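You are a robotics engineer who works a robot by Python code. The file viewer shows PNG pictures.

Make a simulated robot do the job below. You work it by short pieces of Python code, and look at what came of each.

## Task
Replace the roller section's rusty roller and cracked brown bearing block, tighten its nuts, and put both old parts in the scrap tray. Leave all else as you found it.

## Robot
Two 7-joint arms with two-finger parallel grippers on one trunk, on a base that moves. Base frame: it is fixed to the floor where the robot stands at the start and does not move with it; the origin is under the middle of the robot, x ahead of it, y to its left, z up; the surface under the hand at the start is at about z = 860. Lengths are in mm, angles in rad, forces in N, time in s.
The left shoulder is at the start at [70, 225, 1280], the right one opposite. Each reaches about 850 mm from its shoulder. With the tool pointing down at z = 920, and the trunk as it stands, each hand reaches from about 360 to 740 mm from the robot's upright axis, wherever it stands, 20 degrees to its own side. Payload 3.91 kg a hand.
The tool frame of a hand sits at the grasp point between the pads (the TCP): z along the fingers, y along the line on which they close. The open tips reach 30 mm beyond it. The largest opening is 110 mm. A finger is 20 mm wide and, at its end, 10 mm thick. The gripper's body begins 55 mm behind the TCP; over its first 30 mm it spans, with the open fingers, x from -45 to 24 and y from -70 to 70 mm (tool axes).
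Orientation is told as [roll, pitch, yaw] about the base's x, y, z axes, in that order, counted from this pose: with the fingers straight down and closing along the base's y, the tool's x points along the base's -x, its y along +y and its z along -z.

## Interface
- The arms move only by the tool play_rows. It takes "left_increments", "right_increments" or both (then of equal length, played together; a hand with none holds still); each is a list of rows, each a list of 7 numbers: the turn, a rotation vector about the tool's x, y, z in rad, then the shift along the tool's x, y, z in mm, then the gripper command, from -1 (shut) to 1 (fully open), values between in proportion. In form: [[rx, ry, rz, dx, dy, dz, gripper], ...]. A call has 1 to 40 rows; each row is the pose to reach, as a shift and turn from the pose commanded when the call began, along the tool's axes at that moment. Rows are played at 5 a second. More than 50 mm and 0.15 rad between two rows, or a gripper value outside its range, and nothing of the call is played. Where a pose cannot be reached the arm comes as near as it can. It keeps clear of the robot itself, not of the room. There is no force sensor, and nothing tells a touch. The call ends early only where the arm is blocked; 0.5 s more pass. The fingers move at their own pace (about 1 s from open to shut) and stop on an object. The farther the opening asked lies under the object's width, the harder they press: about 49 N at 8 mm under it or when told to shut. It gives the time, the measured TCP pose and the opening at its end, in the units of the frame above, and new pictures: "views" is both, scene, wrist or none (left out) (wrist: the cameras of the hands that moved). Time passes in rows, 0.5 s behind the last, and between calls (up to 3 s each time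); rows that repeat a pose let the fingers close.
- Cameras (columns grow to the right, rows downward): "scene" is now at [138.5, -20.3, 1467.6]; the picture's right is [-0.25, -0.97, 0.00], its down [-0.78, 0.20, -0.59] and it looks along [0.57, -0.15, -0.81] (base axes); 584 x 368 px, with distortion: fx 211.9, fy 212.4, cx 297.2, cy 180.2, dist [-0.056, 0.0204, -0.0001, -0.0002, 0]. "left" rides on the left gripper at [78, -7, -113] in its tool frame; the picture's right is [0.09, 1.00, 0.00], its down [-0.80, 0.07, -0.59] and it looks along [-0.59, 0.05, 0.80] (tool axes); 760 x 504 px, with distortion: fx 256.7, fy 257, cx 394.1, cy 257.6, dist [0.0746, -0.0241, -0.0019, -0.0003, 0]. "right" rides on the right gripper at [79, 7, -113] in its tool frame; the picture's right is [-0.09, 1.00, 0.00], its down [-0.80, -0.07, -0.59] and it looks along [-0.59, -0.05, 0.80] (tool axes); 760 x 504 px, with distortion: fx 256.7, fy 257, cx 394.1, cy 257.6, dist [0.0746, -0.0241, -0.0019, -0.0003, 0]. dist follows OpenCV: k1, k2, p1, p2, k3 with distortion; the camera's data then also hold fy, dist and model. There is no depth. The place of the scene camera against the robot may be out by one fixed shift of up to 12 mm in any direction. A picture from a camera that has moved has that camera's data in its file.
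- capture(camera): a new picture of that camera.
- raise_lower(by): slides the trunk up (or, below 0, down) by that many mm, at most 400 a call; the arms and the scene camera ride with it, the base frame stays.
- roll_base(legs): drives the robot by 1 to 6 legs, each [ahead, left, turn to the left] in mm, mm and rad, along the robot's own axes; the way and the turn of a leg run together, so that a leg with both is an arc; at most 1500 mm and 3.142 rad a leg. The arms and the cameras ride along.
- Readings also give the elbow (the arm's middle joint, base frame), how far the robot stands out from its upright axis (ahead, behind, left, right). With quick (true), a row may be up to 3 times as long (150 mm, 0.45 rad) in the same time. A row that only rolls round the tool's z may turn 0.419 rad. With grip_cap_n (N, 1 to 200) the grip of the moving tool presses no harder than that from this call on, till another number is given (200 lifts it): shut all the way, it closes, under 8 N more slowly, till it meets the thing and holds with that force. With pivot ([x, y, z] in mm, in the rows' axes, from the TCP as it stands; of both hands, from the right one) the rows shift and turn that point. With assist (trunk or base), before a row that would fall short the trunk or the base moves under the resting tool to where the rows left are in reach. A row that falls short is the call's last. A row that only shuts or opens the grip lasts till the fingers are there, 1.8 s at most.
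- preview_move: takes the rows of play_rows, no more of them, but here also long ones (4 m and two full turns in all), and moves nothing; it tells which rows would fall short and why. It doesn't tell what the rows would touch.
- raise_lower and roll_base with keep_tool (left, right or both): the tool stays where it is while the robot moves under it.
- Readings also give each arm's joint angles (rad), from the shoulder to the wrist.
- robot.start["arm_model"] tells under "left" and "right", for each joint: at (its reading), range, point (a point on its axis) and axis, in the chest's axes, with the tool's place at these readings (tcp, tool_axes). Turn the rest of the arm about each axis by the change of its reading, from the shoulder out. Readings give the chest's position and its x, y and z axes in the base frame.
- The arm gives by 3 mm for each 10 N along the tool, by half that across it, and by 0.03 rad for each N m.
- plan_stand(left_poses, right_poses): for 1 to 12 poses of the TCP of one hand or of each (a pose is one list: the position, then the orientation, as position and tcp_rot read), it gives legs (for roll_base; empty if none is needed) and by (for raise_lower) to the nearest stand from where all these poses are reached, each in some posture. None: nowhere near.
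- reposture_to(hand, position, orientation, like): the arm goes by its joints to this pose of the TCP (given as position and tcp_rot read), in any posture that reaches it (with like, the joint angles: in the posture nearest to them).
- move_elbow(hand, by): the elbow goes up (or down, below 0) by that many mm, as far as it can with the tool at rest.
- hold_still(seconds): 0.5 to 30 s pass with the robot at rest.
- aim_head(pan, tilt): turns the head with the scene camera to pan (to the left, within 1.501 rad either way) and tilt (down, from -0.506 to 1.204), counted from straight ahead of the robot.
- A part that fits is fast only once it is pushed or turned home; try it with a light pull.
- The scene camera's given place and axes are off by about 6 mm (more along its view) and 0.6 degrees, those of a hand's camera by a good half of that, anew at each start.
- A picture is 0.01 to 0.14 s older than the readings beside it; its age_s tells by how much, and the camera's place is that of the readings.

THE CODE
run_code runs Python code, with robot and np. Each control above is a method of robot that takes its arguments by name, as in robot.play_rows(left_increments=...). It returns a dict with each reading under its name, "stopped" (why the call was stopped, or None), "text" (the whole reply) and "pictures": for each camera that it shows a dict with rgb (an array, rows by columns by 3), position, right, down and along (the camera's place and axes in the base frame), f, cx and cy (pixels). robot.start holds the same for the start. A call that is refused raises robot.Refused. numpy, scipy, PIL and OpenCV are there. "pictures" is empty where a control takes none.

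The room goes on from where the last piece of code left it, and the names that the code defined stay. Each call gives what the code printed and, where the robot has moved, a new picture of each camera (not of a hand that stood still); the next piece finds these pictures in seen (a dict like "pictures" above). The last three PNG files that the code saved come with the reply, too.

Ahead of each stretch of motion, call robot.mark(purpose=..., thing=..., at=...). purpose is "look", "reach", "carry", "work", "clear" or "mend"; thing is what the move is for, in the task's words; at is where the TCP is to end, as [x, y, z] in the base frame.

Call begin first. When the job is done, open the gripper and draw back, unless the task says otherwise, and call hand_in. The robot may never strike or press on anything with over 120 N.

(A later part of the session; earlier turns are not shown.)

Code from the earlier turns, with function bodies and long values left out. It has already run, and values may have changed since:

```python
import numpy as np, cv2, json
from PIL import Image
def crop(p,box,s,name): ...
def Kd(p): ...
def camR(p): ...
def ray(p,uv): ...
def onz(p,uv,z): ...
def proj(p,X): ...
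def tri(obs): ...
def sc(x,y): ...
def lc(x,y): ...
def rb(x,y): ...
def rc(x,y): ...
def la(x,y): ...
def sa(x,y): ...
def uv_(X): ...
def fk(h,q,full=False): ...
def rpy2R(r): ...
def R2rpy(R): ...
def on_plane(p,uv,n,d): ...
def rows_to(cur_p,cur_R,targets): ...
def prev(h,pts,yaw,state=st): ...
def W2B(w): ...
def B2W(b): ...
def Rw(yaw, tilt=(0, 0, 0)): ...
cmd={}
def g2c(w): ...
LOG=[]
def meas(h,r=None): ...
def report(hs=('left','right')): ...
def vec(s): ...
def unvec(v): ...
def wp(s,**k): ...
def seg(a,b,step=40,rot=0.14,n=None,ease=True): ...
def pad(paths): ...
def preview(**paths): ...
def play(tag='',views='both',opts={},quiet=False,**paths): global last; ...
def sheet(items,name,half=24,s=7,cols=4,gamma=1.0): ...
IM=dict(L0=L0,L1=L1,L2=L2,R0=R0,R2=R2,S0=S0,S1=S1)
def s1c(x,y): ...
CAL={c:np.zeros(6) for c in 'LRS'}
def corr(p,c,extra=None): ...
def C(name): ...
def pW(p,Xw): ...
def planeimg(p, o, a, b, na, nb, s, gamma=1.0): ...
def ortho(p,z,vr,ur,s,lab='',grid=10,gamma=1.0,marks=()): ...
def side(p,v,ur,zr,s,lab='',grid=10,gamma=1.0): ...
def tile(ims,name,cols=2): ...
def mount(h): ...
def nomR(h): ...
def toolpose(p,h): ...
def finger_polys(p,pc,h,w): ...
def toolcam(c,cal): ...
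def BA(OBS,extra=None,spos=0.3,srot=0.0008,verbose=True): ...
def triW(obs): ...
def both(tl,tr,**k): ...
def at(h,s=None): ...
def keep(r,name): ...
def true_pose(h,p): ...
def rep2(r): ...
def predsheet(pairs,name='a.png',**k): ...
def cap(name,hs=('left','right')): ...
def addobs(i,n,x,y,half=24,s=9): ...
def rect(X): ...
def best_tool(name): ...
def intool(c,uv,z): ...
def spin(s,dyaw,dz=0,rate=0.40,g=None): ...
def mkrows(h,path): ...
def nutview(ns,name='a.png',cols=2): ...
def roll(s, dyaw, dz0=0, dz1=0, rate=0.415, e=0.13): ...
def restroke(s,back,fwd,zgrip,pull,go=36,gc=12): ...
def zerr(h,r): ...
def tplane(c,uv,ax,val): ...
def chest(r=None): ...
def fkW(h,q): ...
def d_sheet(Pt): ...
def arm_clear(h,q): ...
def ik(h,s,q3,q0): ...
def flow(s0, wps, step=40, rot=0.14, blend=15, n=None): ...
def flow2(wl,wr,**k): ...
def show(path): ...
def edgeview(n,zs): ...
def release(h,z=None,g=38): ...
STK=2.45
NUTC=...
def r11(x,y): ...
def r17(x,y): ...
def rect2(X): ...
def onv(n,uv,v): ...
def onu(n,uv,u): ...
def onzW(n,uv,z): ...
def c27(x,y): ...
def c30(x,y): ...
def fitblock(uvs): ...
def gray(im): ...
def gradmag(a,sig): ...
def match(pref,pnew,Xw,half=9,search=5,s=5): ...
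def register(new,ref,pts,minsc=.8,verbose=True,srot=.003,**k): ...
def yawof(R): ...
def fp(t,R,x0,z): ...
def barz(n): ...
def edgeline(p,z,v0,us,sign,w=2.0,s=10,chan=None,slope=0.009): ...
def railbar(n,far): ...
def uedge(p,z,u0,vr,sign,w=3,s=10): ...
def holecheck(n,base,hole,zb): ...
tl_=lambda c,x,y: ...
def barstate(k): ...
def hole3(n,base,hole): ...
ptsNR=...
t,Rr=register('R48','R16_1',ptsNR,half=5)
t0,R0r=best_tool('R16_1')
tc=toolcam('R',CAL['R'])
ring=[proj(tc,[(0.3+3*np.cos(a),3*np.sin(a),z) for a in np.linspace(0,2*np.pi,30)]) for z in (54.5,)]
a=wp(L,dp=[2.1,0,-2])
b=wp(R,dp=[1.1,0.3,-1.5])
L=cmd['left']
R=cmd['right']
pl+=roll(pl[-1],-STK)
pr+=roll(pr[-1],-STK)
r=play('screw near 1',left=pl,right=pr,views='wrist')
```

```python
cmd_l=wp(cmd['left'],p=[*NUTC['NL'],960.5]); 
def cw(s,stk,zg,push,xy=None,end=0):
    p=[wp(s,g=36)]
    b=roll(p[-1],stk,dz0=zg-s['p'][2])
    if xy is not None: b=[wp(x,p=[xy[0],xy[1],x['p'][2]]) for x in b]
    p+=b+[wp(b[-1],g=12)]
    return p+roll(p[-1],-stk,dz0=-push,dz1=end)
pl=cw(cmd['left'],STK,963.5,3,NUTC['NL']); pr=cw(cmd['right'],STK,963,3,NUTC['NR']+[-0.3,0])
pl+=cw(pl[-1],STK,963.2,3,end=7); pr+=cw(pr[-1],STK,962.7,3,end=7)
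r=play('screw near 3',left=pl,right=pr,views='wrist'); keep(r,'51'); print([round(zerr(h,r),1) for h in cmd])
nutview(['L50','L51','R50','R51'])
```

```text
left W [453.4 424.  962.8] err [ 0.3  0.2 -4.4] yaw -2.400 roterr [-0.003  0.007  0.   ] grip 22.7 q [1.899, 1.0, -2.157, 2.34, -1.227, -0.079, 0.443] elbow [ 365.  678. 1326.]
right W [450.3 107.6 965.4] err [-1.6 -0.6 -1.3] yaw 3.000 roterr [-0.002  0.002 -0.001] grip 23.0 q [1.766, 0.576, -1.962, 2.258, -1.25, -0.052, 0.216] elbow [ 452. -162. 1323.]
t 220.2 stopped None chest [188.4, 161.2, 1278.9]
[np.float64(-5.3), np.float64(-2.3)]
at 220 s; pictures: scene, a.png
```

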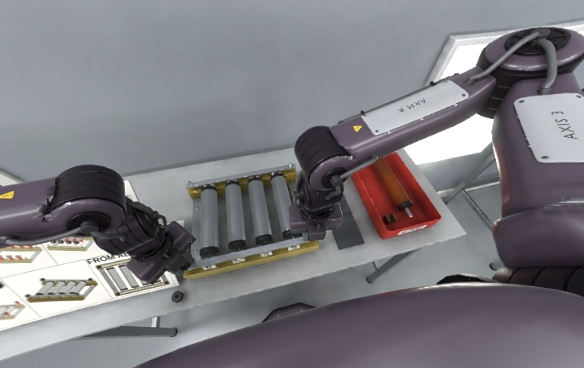

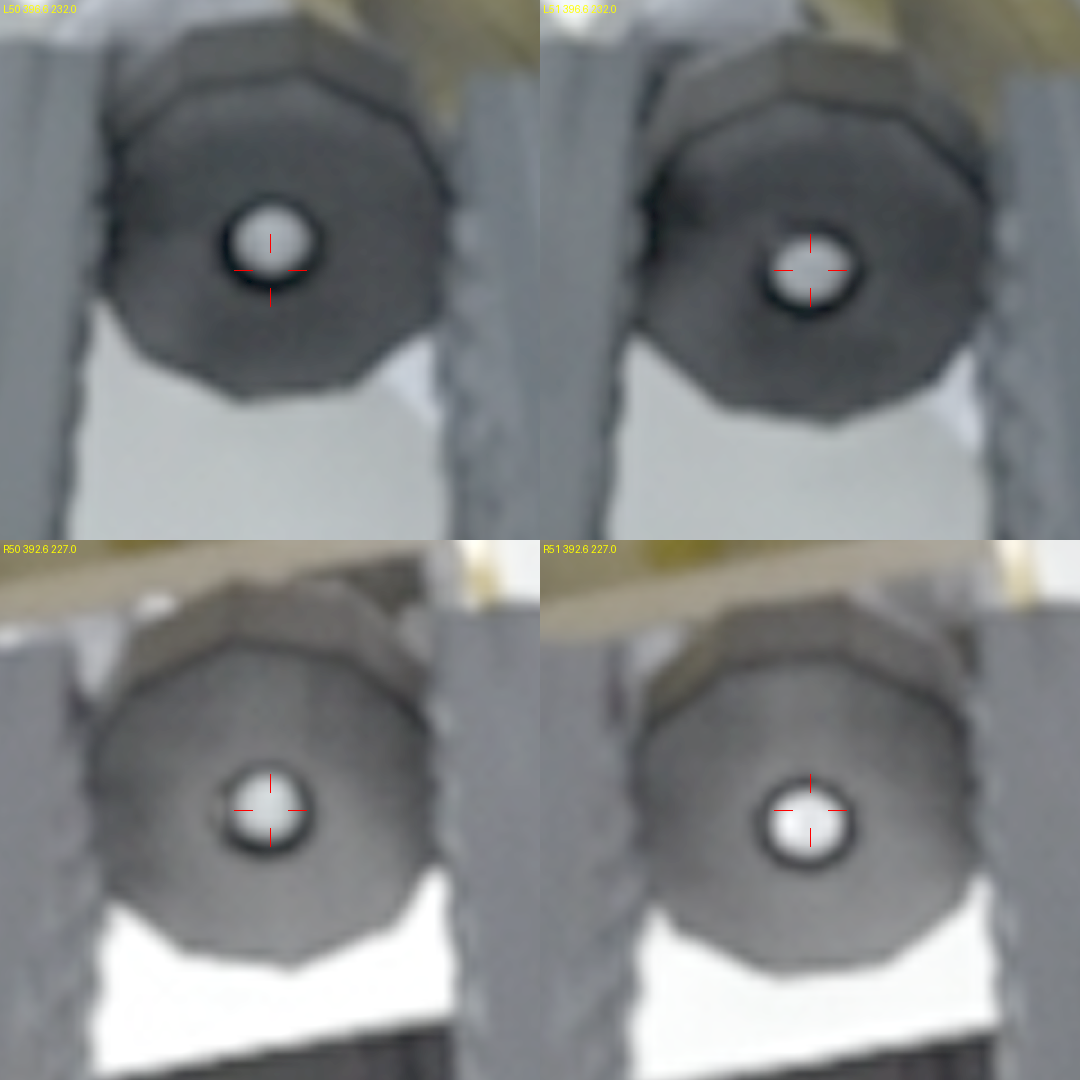

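```python
zg=963.0
for k in range(3):
    pl=cw(cmd['left'],STK,zg+.3,0.6); pr=cw(cmd['right'],STK,zg-.6,0.6); zg-=.39
    pl+=cw(pl[-1],STK,zg+.3,0.6); pr+=cw(pr[-1],STK,zg-.6,0.6); zg-=.39
    r=play('screw near %d'%(5+2*k),left=pl,right=pr,views='wrist',quiet=k<2); keep(r,'52_%d'%k)
    print(k,[round(zerr(h,r),1) for h in cmd],[r[h+'_grip_width'] for h in cmd],[round(meas(h)[1][2],3) for h in cmd])
    if r['stopped'] or not all(22<r[h+'_grip_width']<26 for h in cmd): break
nutview(['L52_0','L52_2','L13','R52_0','R52_2','R13'],cols=3)
```

```text
0 [np.float64(0.4), np.float64(1.7)] [22.7, 23.0] [np.float64(0.001), np.float64(-0.001)]
1 [np.float64(0.4), np.float64(2.0)] [22.7, 23.0] [np.float64(0.002), np.float64(-0.001)]
left W [453.9 424.6 960.4] err [ 0.9  0.8 -0.4] yaw -2.400 roterr [ 0.002 -0.001 -0.004] grip 22.7 q [1.897, 0.995, -2.164, 2.339, -1.222, -0.093, 0.442] elbow [ 365.  677. 1324.]
right W [450.1 107.6 961.3] err [-1.9 -0.6  1.4] yaw 3.000 roterr [ 0.001  0.003 -0.005] grip 23.0 q [1.766, 0.578, -1.977, 2.257, -1.232, -0.059, 0.213] elbow [ 452. -164. 1323.]
t 251.4 stopped None chest [188.0, 161.4, 1279.0]
2 [np.float64(-0.3), np.float64(1.3)] [22.7, 23.0] [np.float64(-0.004), np.float64(-0.005)]
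at 251 s; pictures: scene, right, a.png
```

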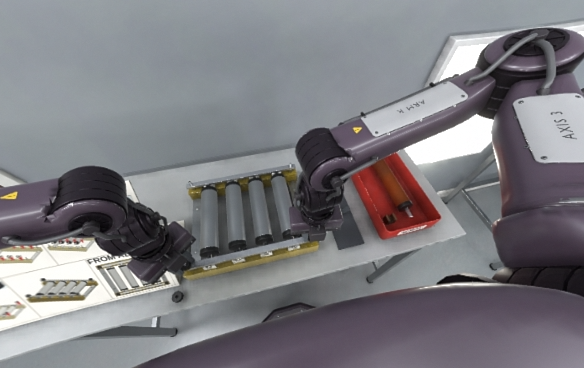

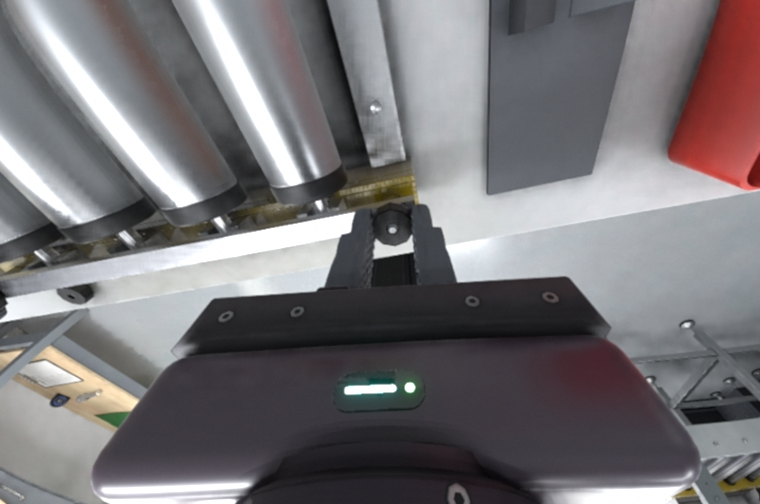

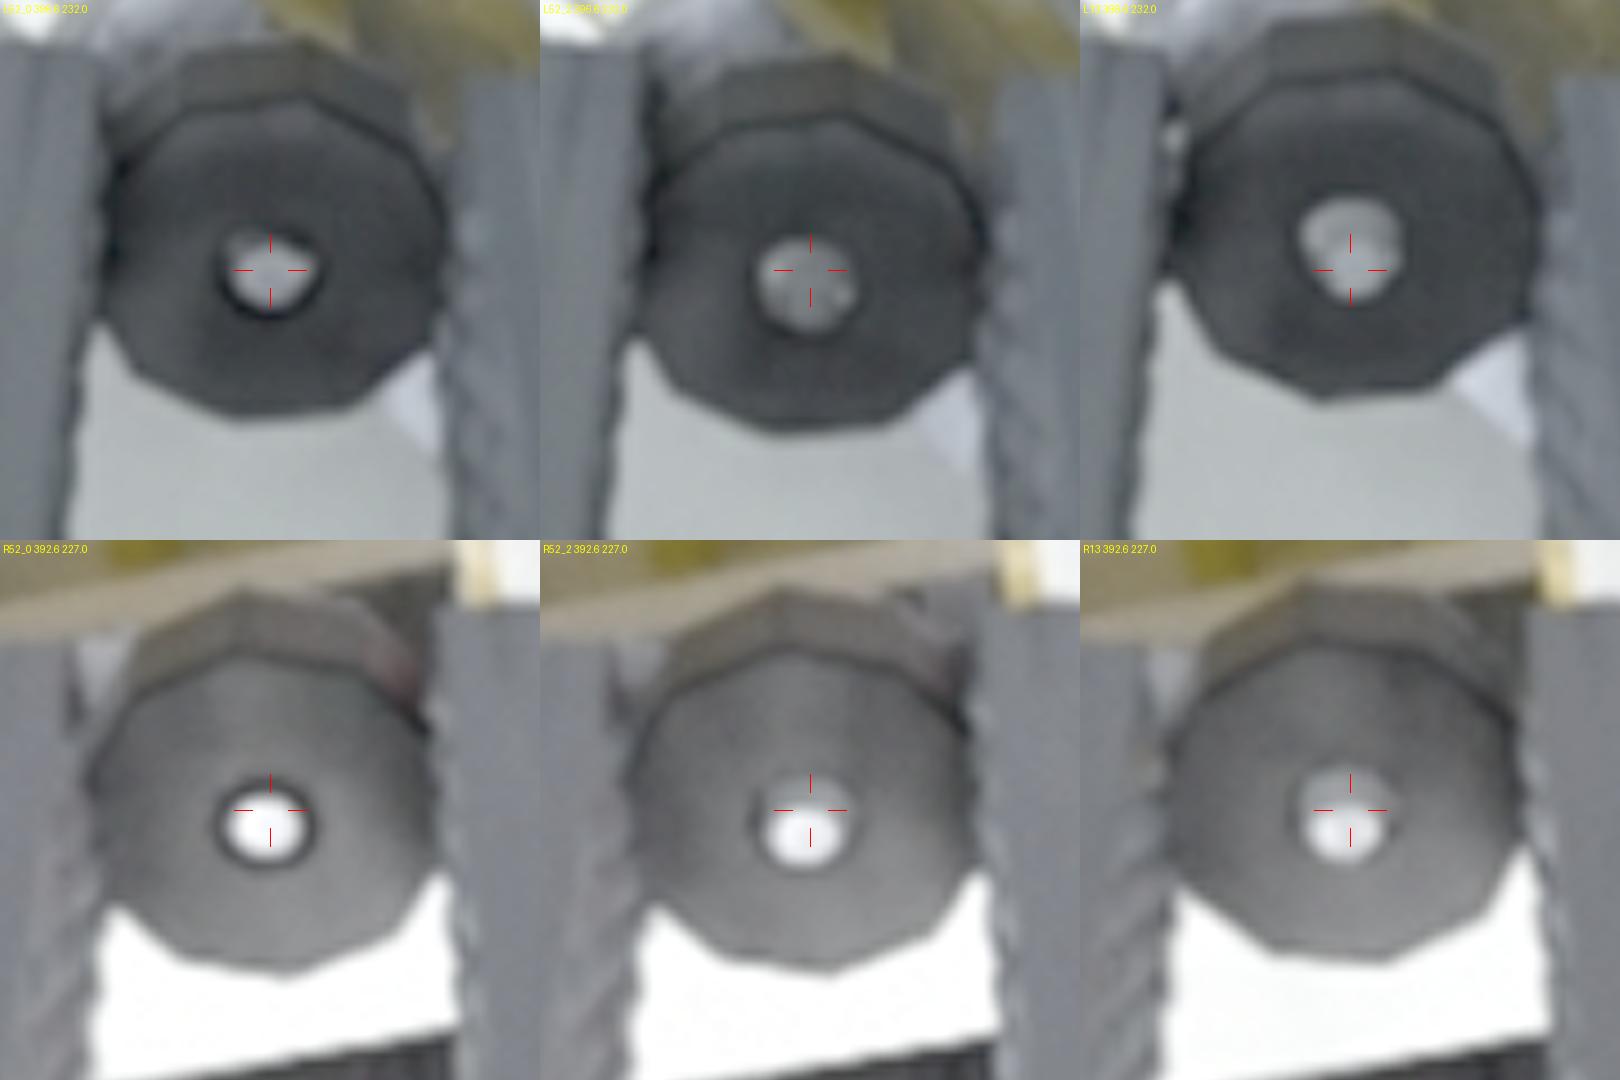

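```python
pl=cw(cmd['left'],STK,zg+.5,0.4); pr=cw(cmd['right'],STK,zg-.6,0.4); zg-=.39
r=play('screw near 10',left=pl,right=pr,views='wrist'); keep(r,'53'); rep2(r)
nutview(['L52_2','L53','L13','R52_2','R53','R13'],cols=3)
```

```text
left W [452.1 423.5 961. ] err [-1.  -0.2  0.2] yaw -2.400 roterr [ 0.002  0.002 -0.002] grip 22.7 q [1.878, 0.991, -2.142, 2.335, -1.234, -0.091, 0.445] elbow [ 369.  675. 1326.]
right W [450.2 107.6 961.1] err [-1.8 -0.6  1.4] yaw 3.000 roterr [-0.    -0.001 -0.005] grip 23.0 q [1.763, 0.579, -1.976, 2.255, -1.236, -0.063, 0.213] elbow [ 454. -164. 1320.]
t 257.0 stopped None chest [186.6, 162.8, 1279.7]
 cam-derived left [454.  424.3 959.9] err [ 0.9  0.5 -0.9] rot [ 3.  3. -4.]
 cam-derived right [449.5 108.6 960.1] err [-2.4  0.4  0.4] rot [ 3.  0. -6.]
at 257 s; pictures: scene, a.png
```

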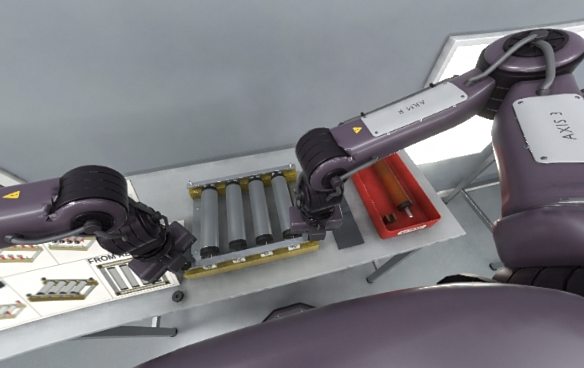

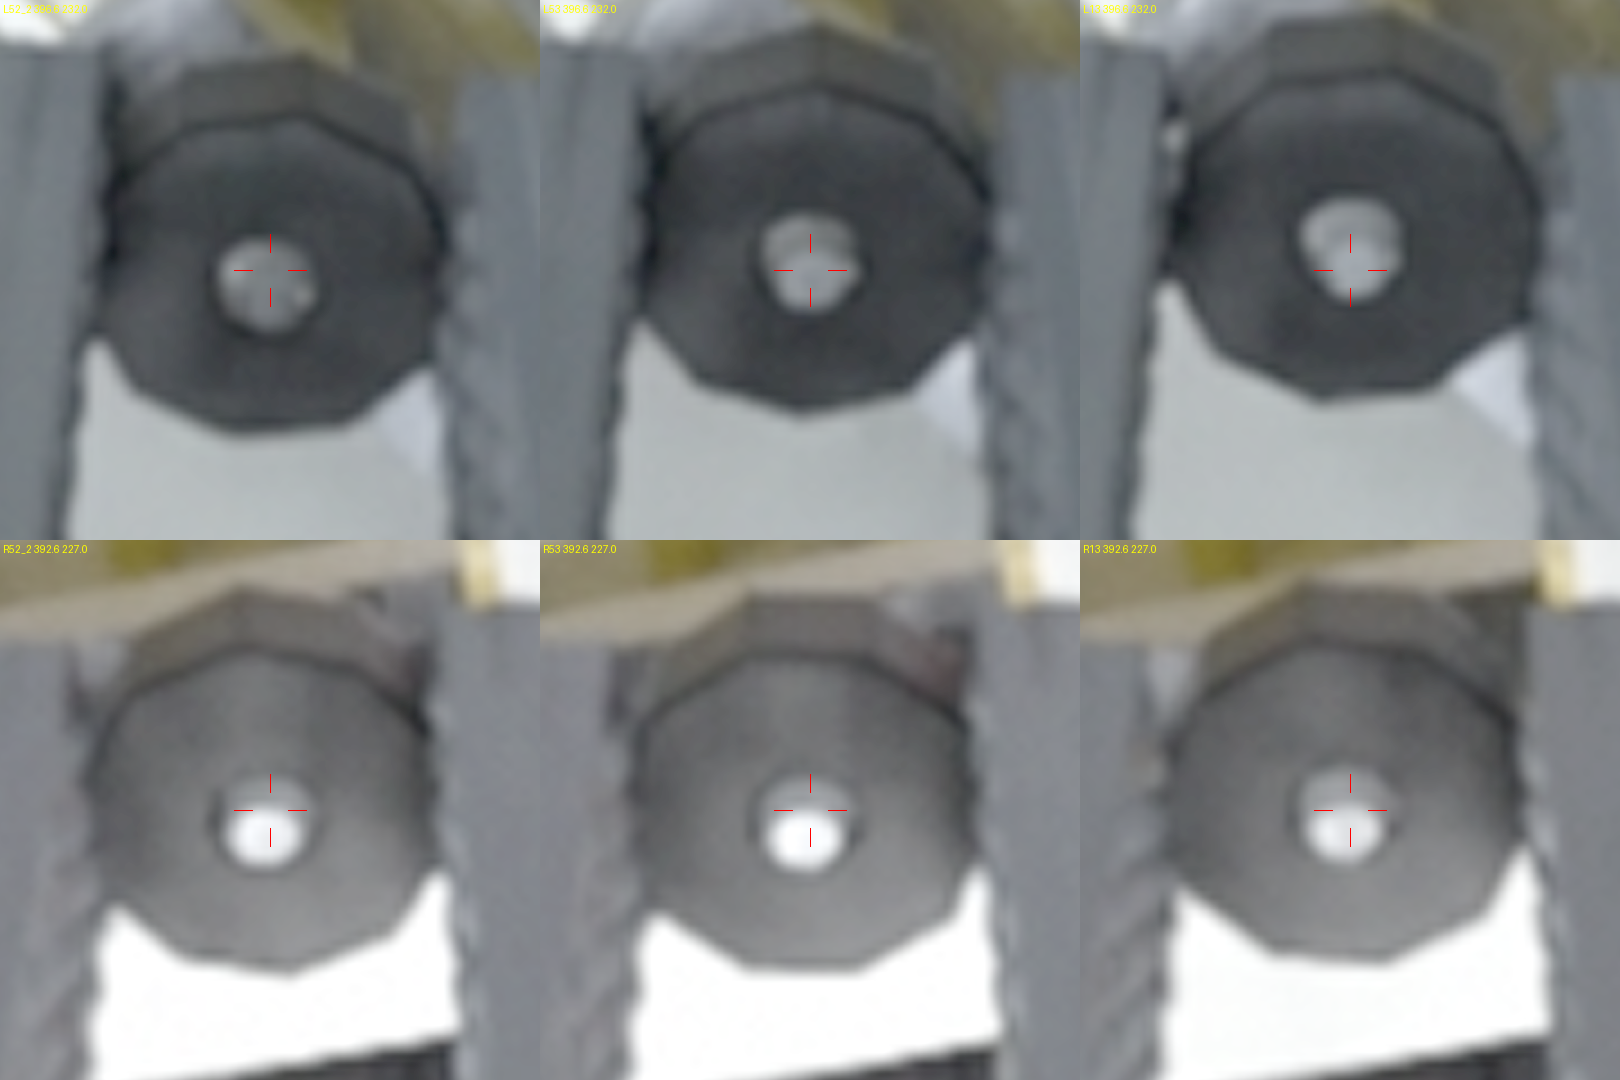

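```python
def regrip(s,stk,z):
    p=[wp(s,g=36)]; p+=roll(p[-1],stk,dz0=z-s['p'][2]); return p+[wp(p[-1],g=12)]
r=play('regrip',left=regrip(cmd['left'],STK,960.8),right=regrip(cmd['right'],STK,959.6),views='wrist',quiet=True); keep(r,'54')
pl=seg(cmd['left'],wp(cmd['left'],dyaw=-1.2),n=6,ease=False); pr=seg(cmd['right'],wp(cmd['right'],dyaw=-1.2),n=6,ease=False)
r=play('tighten near',left=pl,right=pr,views='wrist'); keep(r,'55'); rep2(r)
nutview(['L54','L55','R54','R55'])
```

```text
left W [451.5 423.4 960.9] err [-1.6 -0.4  0.1] yaw -1.150 roterr [-0.     0.001 -0.002] grip 23.2 q [1.826, 1.019, -2.073, 2.337, -1.272, -0.101, 1.686] elbow [ 363.  681. 1311.]
right W [449.5 107.7 959.9] err [-2.4 -0.5  0.3] yaw 4.250 roterr [ 0.002 -0.003  0.005] grip 23.0 q [1.854, 0.541, -2.066, 2.265, -1.152, -0.031, -1.025] elbow [ 454. -153. 1343.]
t 262.4 stopped None chest [187.9, 161.9, 1277.8]
 cam-derived left [453.9 425.3 959.9] err [ 0.8  1.6 -0.9] rot [ 0.  1. -3.]
 cam-derived right [450.2 107.2 958.8] err [-1.8 -1.  -0.8] rot [ 0. -1.  8.]
at 262 s; pictures: scene, right, left, a.png
```

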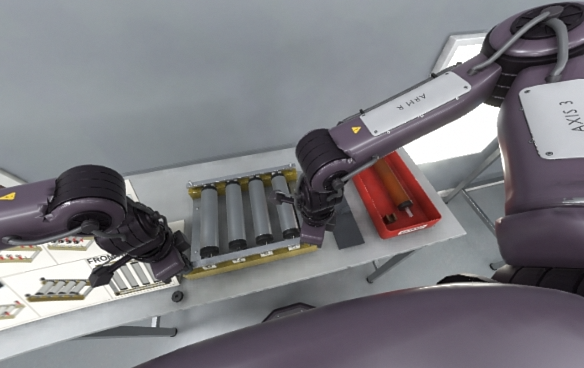

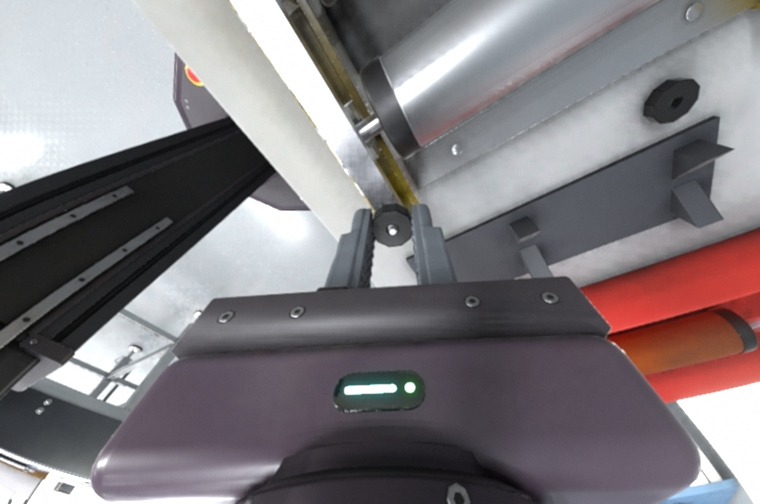

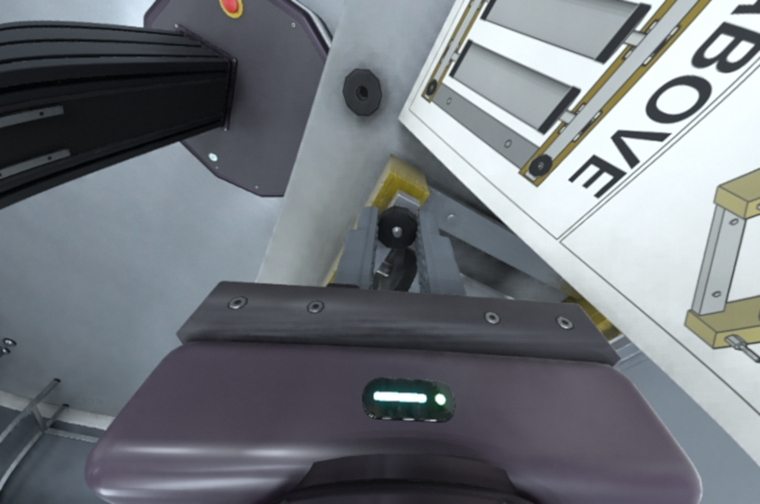

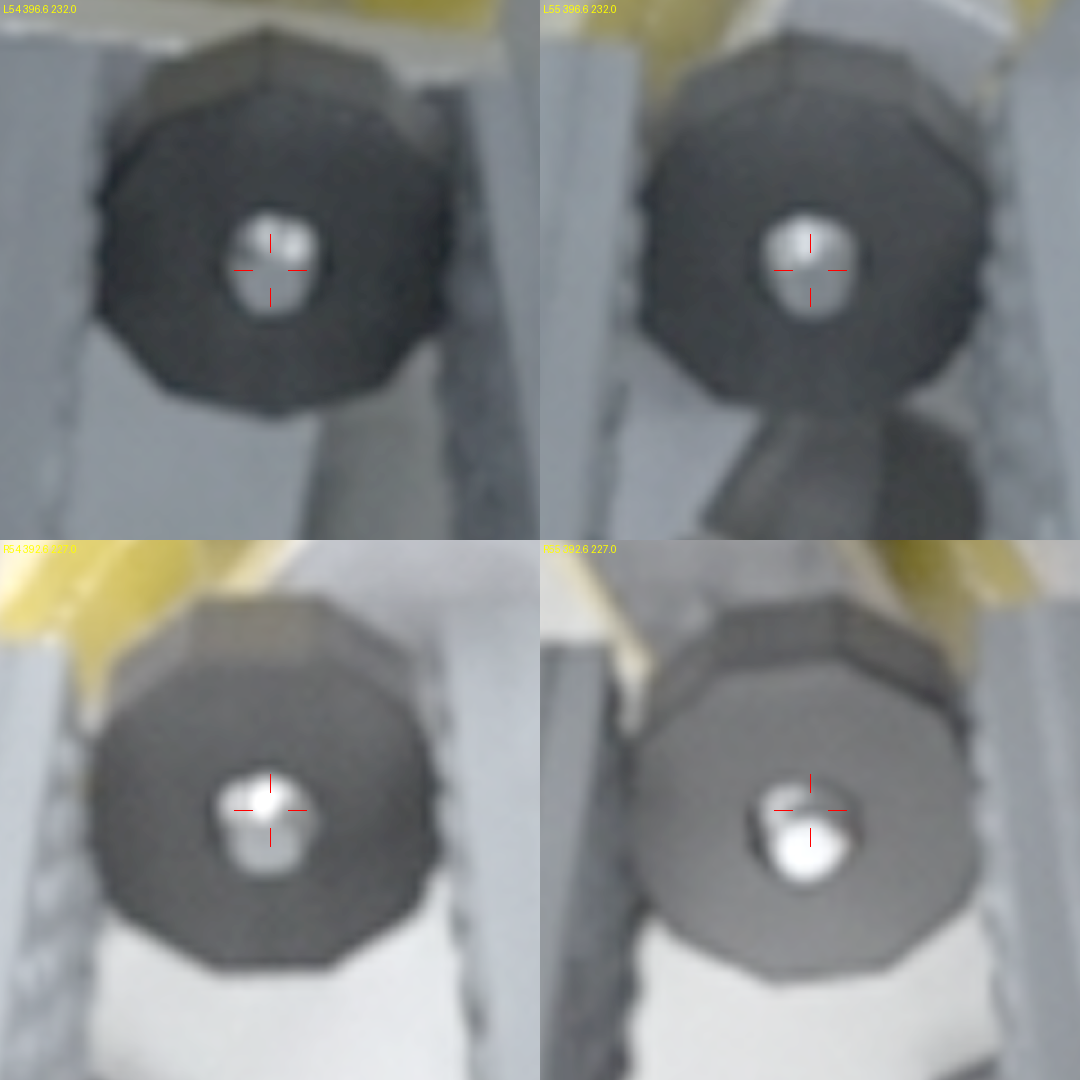

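```python
rr,r=cap('56',('left','right','scene'))
nutview(['L54','R54','L55','R55','L56','R56'],'a.png')
Image.fromarray(IM['S56']['rgb']).resize((1168,736),Image.BICUBIC).save('s.png')
tile([Image.fromarray(IM['L56']['rgb']),Image.fromarray(IM['R56']['rgb'])],'b.png')
for t,rr_,c in LOG[-16:]:
    print(t, {h:(c[h]['p'].round(1),round(c[h]['yaw'],2),c[h]['g']) for h in c})
print(LOG[-1][1]['text'])
```

```text
bars enter {'left': (array([702.4, 264. , 965.1]), -1.57, 4.0), 'right': (array([451.9, 265.3, 965.3]), 4.7, 4.0)}
near bar swing {'left': (array([702.4, 264.2, 945.8]), -1.57, 4.0), 'right': (array([453.1, 265.3, 963.5]), 4.71, 4.0)}
near bar down {'left': (array([702.4, 264.2, 945.8]), -1.57, 4.0), 'right': (array([453.1, 265.3, 956.5]), 4.71, 4.0)}
near bar home {'left': (array([702.4, 264.2, 945.8]), -1.57, 4.0), 'right': (array([453.1, 265.3, 945.2]), 4.71, 4.0)}
hover parked near nuts {'left': (array([402., 392., 922.]), -0.35, 38.0), 'right': (array([525.,  62., 922.]), 4.71, 38.0)}
grip parked near nuts {'left': (array([400.4, 392.8, 894.8]), -0.35, 12), 'right': (array([524.2,  62.8, 890.3]), 4.71, 12)}
near nuts over studs {'left': (array([452.1, 423.8, 980.5]), 0.05, 12.0), 'right': (array([452.2, 108.2, 979. ]), 5.45, 12.0)}
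near nuts enter {'left': (array([454.2, 423.8, 970. ]), 0.05, 12.0), 'right': (array([453.3, 108.5, 968.5]), 5.45, 12.0)}
screw near 1 {'left': (array([453.6, 423.8, 960.5]), np.float64(-2.4), 12.0), 'right': (array([452.6, 108.3, 960. ]), np.float64(3.0), 12.0)}
screw near 3 {'left': (array([453.1, 423.8, 967.2]), np.float64(-2.4), 12), 'right': (array([451.9, 108.2, 966.7]), np.float64(3.0), 12)}
screw near 5 {'left': (array([453.1, 423.8, 962.3]), np.float64(-2.4), 12), 'right': (array([451.9, 108.2, 961.4]), np.float64(3.0), 12)}
screw near 7 {'left': (array([453.1, 423.8, 961.5]), np.float64(-2.4), 12), 'right': (array([451.9, 108.2, 960.6]), np.float64(3.0), 12)}
screw near 9 {'left': (array([453.1, 423.8, 960.8]), np.float64(-2.4), 12), 'right': (array([451.9, 108.2, 959.8]), np.float64(3.0), 12)}
screw near 10 {'left': (array([453.1, 423.8, 960.8]), np.float64(-2.4), 12), 'right': (array([451.9, 108.2, 959.7]), np.float64(3.0), 12)}
regrip {'left': (array([453.1, 423.8, 960.8]), np.float64(0.05), 12), 'right': (array([451.9, 108.2, 959.6]), np.float64(5.45), 12)}
tighten near {'left': (array([453.1, 423.8, 960.8]), -1.15, 12.0), 'right': (array([451.9, 108.2, 959.6]), 4.25, 12.0)}
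time: 262.4
left_position: [557.9, 268.0, 960.9]
left_tcp_rot: [-0.001, 0.0, -1.457]
left_grip_width: 23.2
left_joint angles: [1.826, 1.019, -2.073, 2.337, -1.272, -0.101, 1.686]
left_elbow: [551.4, 540.2, 1311.4]
right_position: [461.1, -32.5, 959.9]
right_tcp_rot: [0.002, 0.003, -2.334]
right_grip_width: 23.0
right_joint angles: [1.854, 0.541, -2.066, 2.265, -1.152, -0.031, -1.025]
right_elbow: [387.1, -282.6, 1342.9]
left joints allow a turn about the tool's z of: [4.712, -1.222]
right joints allow a turn about the tool's z of: [4.014, -2.094]
trunk travel left (down, up): [-775.0, 165.0]
robot x, y, heading: [184.0, 160.9, -0.305]
stands out: [395.0, 265.0, 545.0, 437.0]
chest position: [187.9, 161.9, 1277.8]
chest axes: [[0.9545, -0.2983, -0.0037], [0.2983, 0.9545, -0.0014], [0.004, 0.0002, 1.0]]
head pan, tilt: [-0.248, 0.932]
at 262 s; pictures: a.png, s.png, b.png
```

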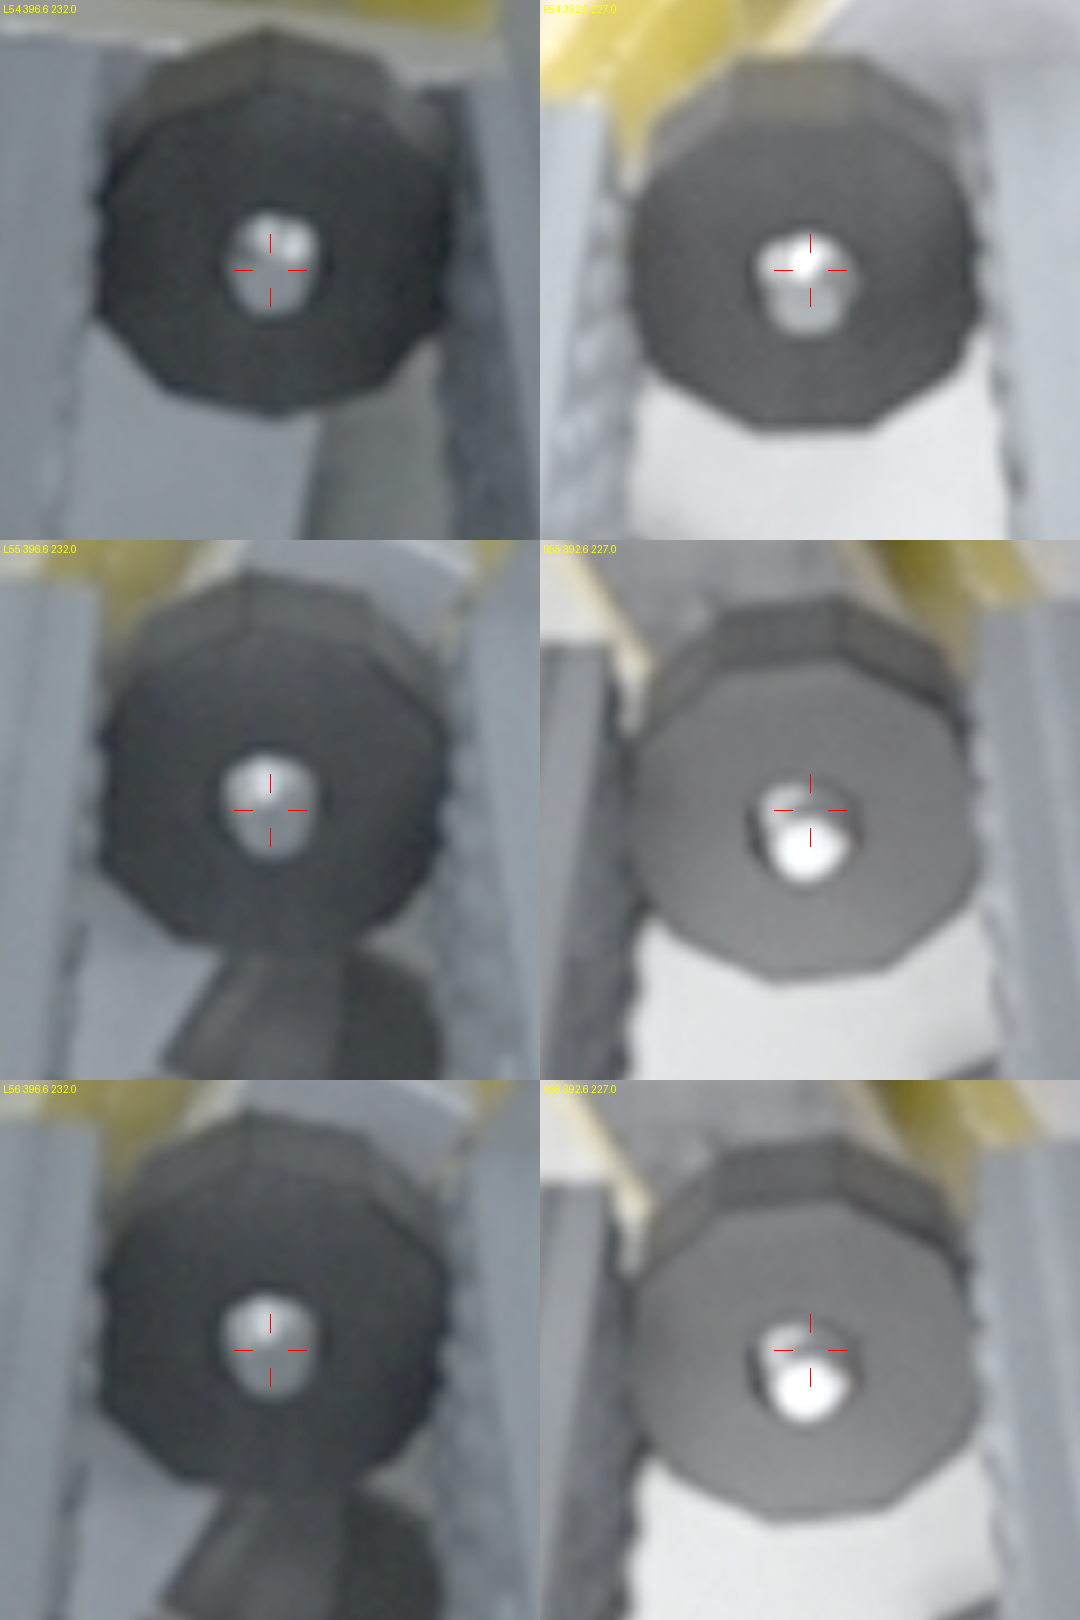

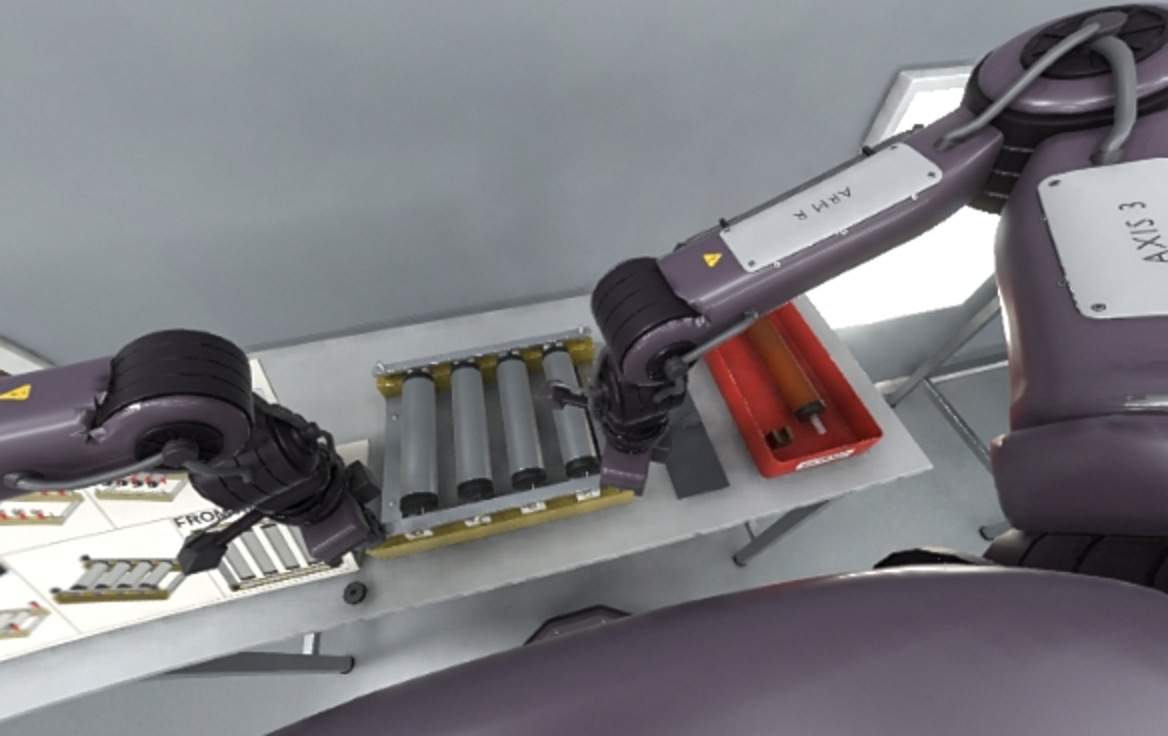

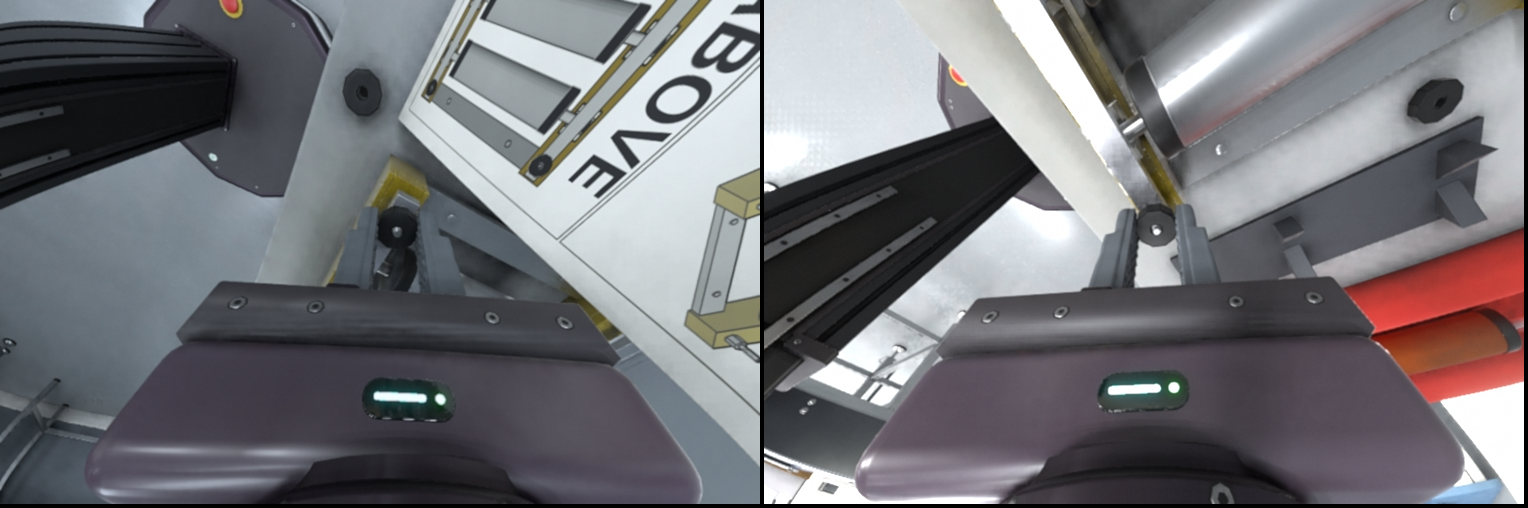

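```python
tl=wp(cmd['left'],dyaw=-0.31); tr=wp(cmd['right'],dyaw=-0.31)
robot.mark(purpose='work',thing='near nuts',at=at('left',tl))
r=play('tighten near 2',views='wrist',**both(tl,tr,rot=0.11,ease=False)); keep(r,'57'); rep2(r)
nutview(['L56','R56','L57','R57'],'a.png')
```

```text
left W [451.5 423.3 960.9] err [-1.6 -0.5  0.1] yaw -1.460 roterr [ 0.005  0.004 -0.003] grip 23.0 q [1.831, 1.009, -2.094, 2.332, -1.258, -0.106, 1.377] elbow [ 366.  678. 1317.]
right W [449.5 107.7 959.8] err [-2.4 -0.5  0.2] yaw 3.940 roterr [-0.001  0.001  0.006] grip 22.9 q [1.817, 0.548, -2.042, 2.257, -1.176, -0.051, -0.723] elbow [ 456. -156. 1338.]
t 263.4 stopped None chest [187.5, 163.0, 1281.1]
 cam-derived left [453.1 424.5 961. ] err [-0.   0.7  0.2] rot [ 3.  3. -2.]
 cam-derived right [449.1 109.  959.1] err [-2.8  0.8 -0.5] rot [-3.  1.  5.]
at 263 s; pictures: scene, right, left, a.png
```

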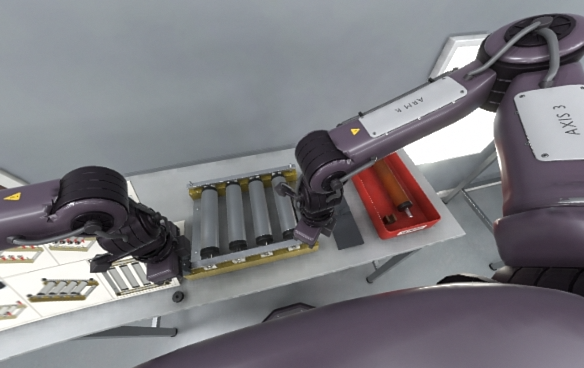

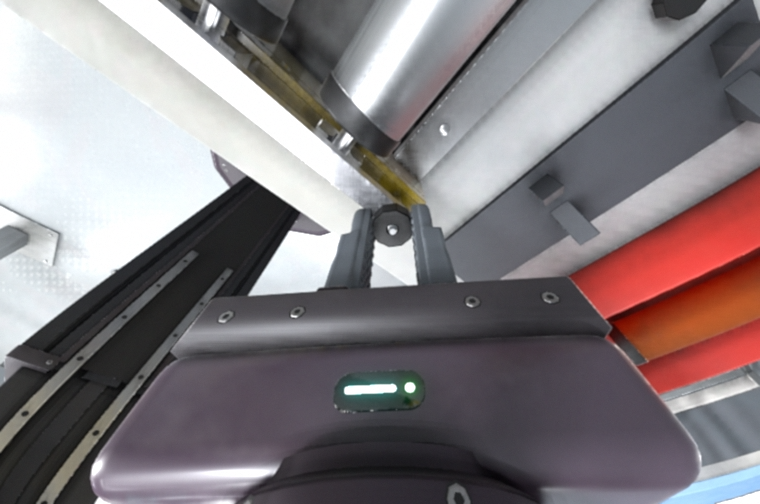

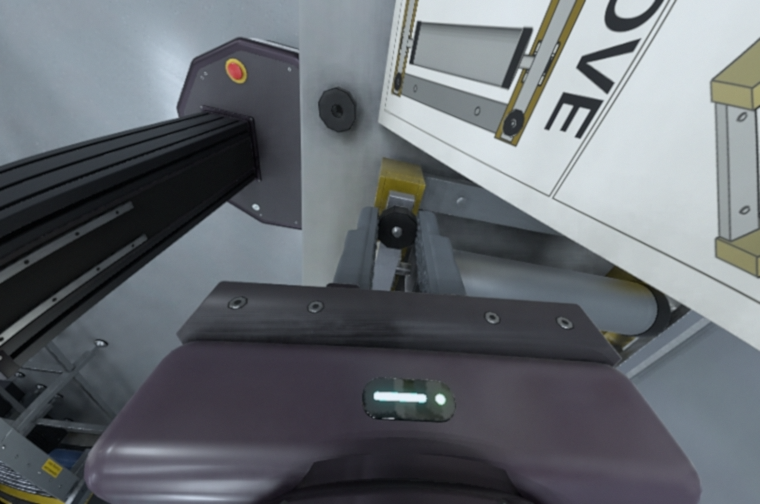

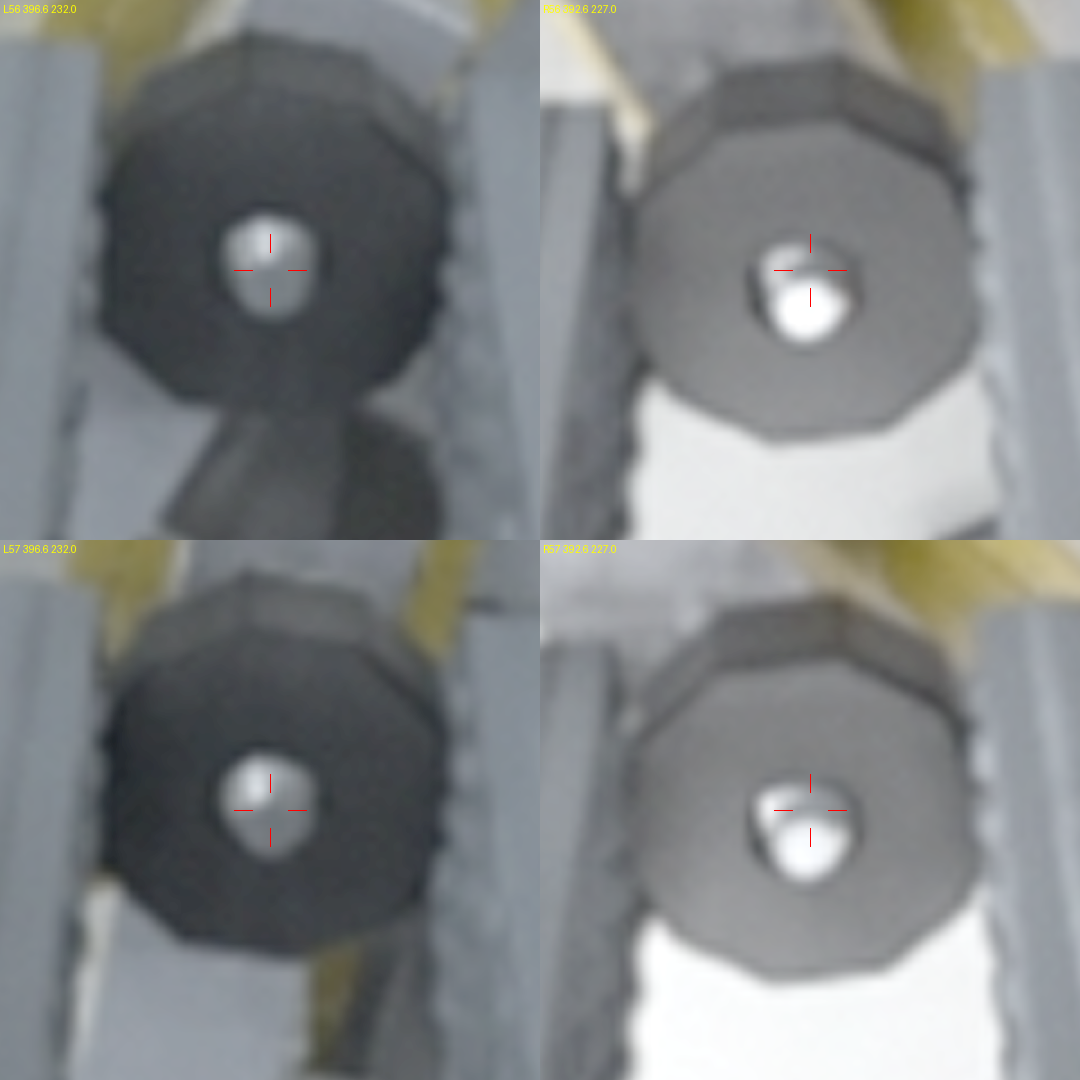

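```python
tl=wp(cmd['left'],yaw=-2.40); tr=wp(cmd['right'],yaw=3.0)
robot.mark(purpose='work',thing='near nuts',at=at('left',tl))
r=play('tighten near 3',views='wrist',**both(tl,tr,rot=0.145,ease=False)); keep(r,'58'); rep2(r)
nutview(['L57','R57','L58','R58'],'a.png')
```

```text
left W [451.4 423.1 960.8] err [-1.7 -0.7  0. ] yaw -2.400 roterr [0.003 0.004 0.007] grip 23.0 q [1.892, 0.99, -2.155, 2.339, -1.227, -0.087, 0.457] elbow [ 369.  679. 1326.]
right W [449.2 107.6 959.8] err [-2.7 -0.6  0.2] yaw 3.000 roterr [-0.001  0.     0.006] grip 22.9 q [1.756, 0.576, -1.97, 2.255, -1.243, -0.066, 0.202] elbow [ 455. -162. 1319.]
t 265.1 stopped None chest [187.9, 160.5, 1278.7]
 cam-derived left [453.8 423.7 960.9] err [ 0.7 -0.1  0.1] rot [3. 4. 6.]
 cam-derived right [450.6 109.1 959.1] err [-1.3  0.9 -0.5] rot [ 0. -1. 10.]
at 265 s; pictures: scene, right, left, a.png
```

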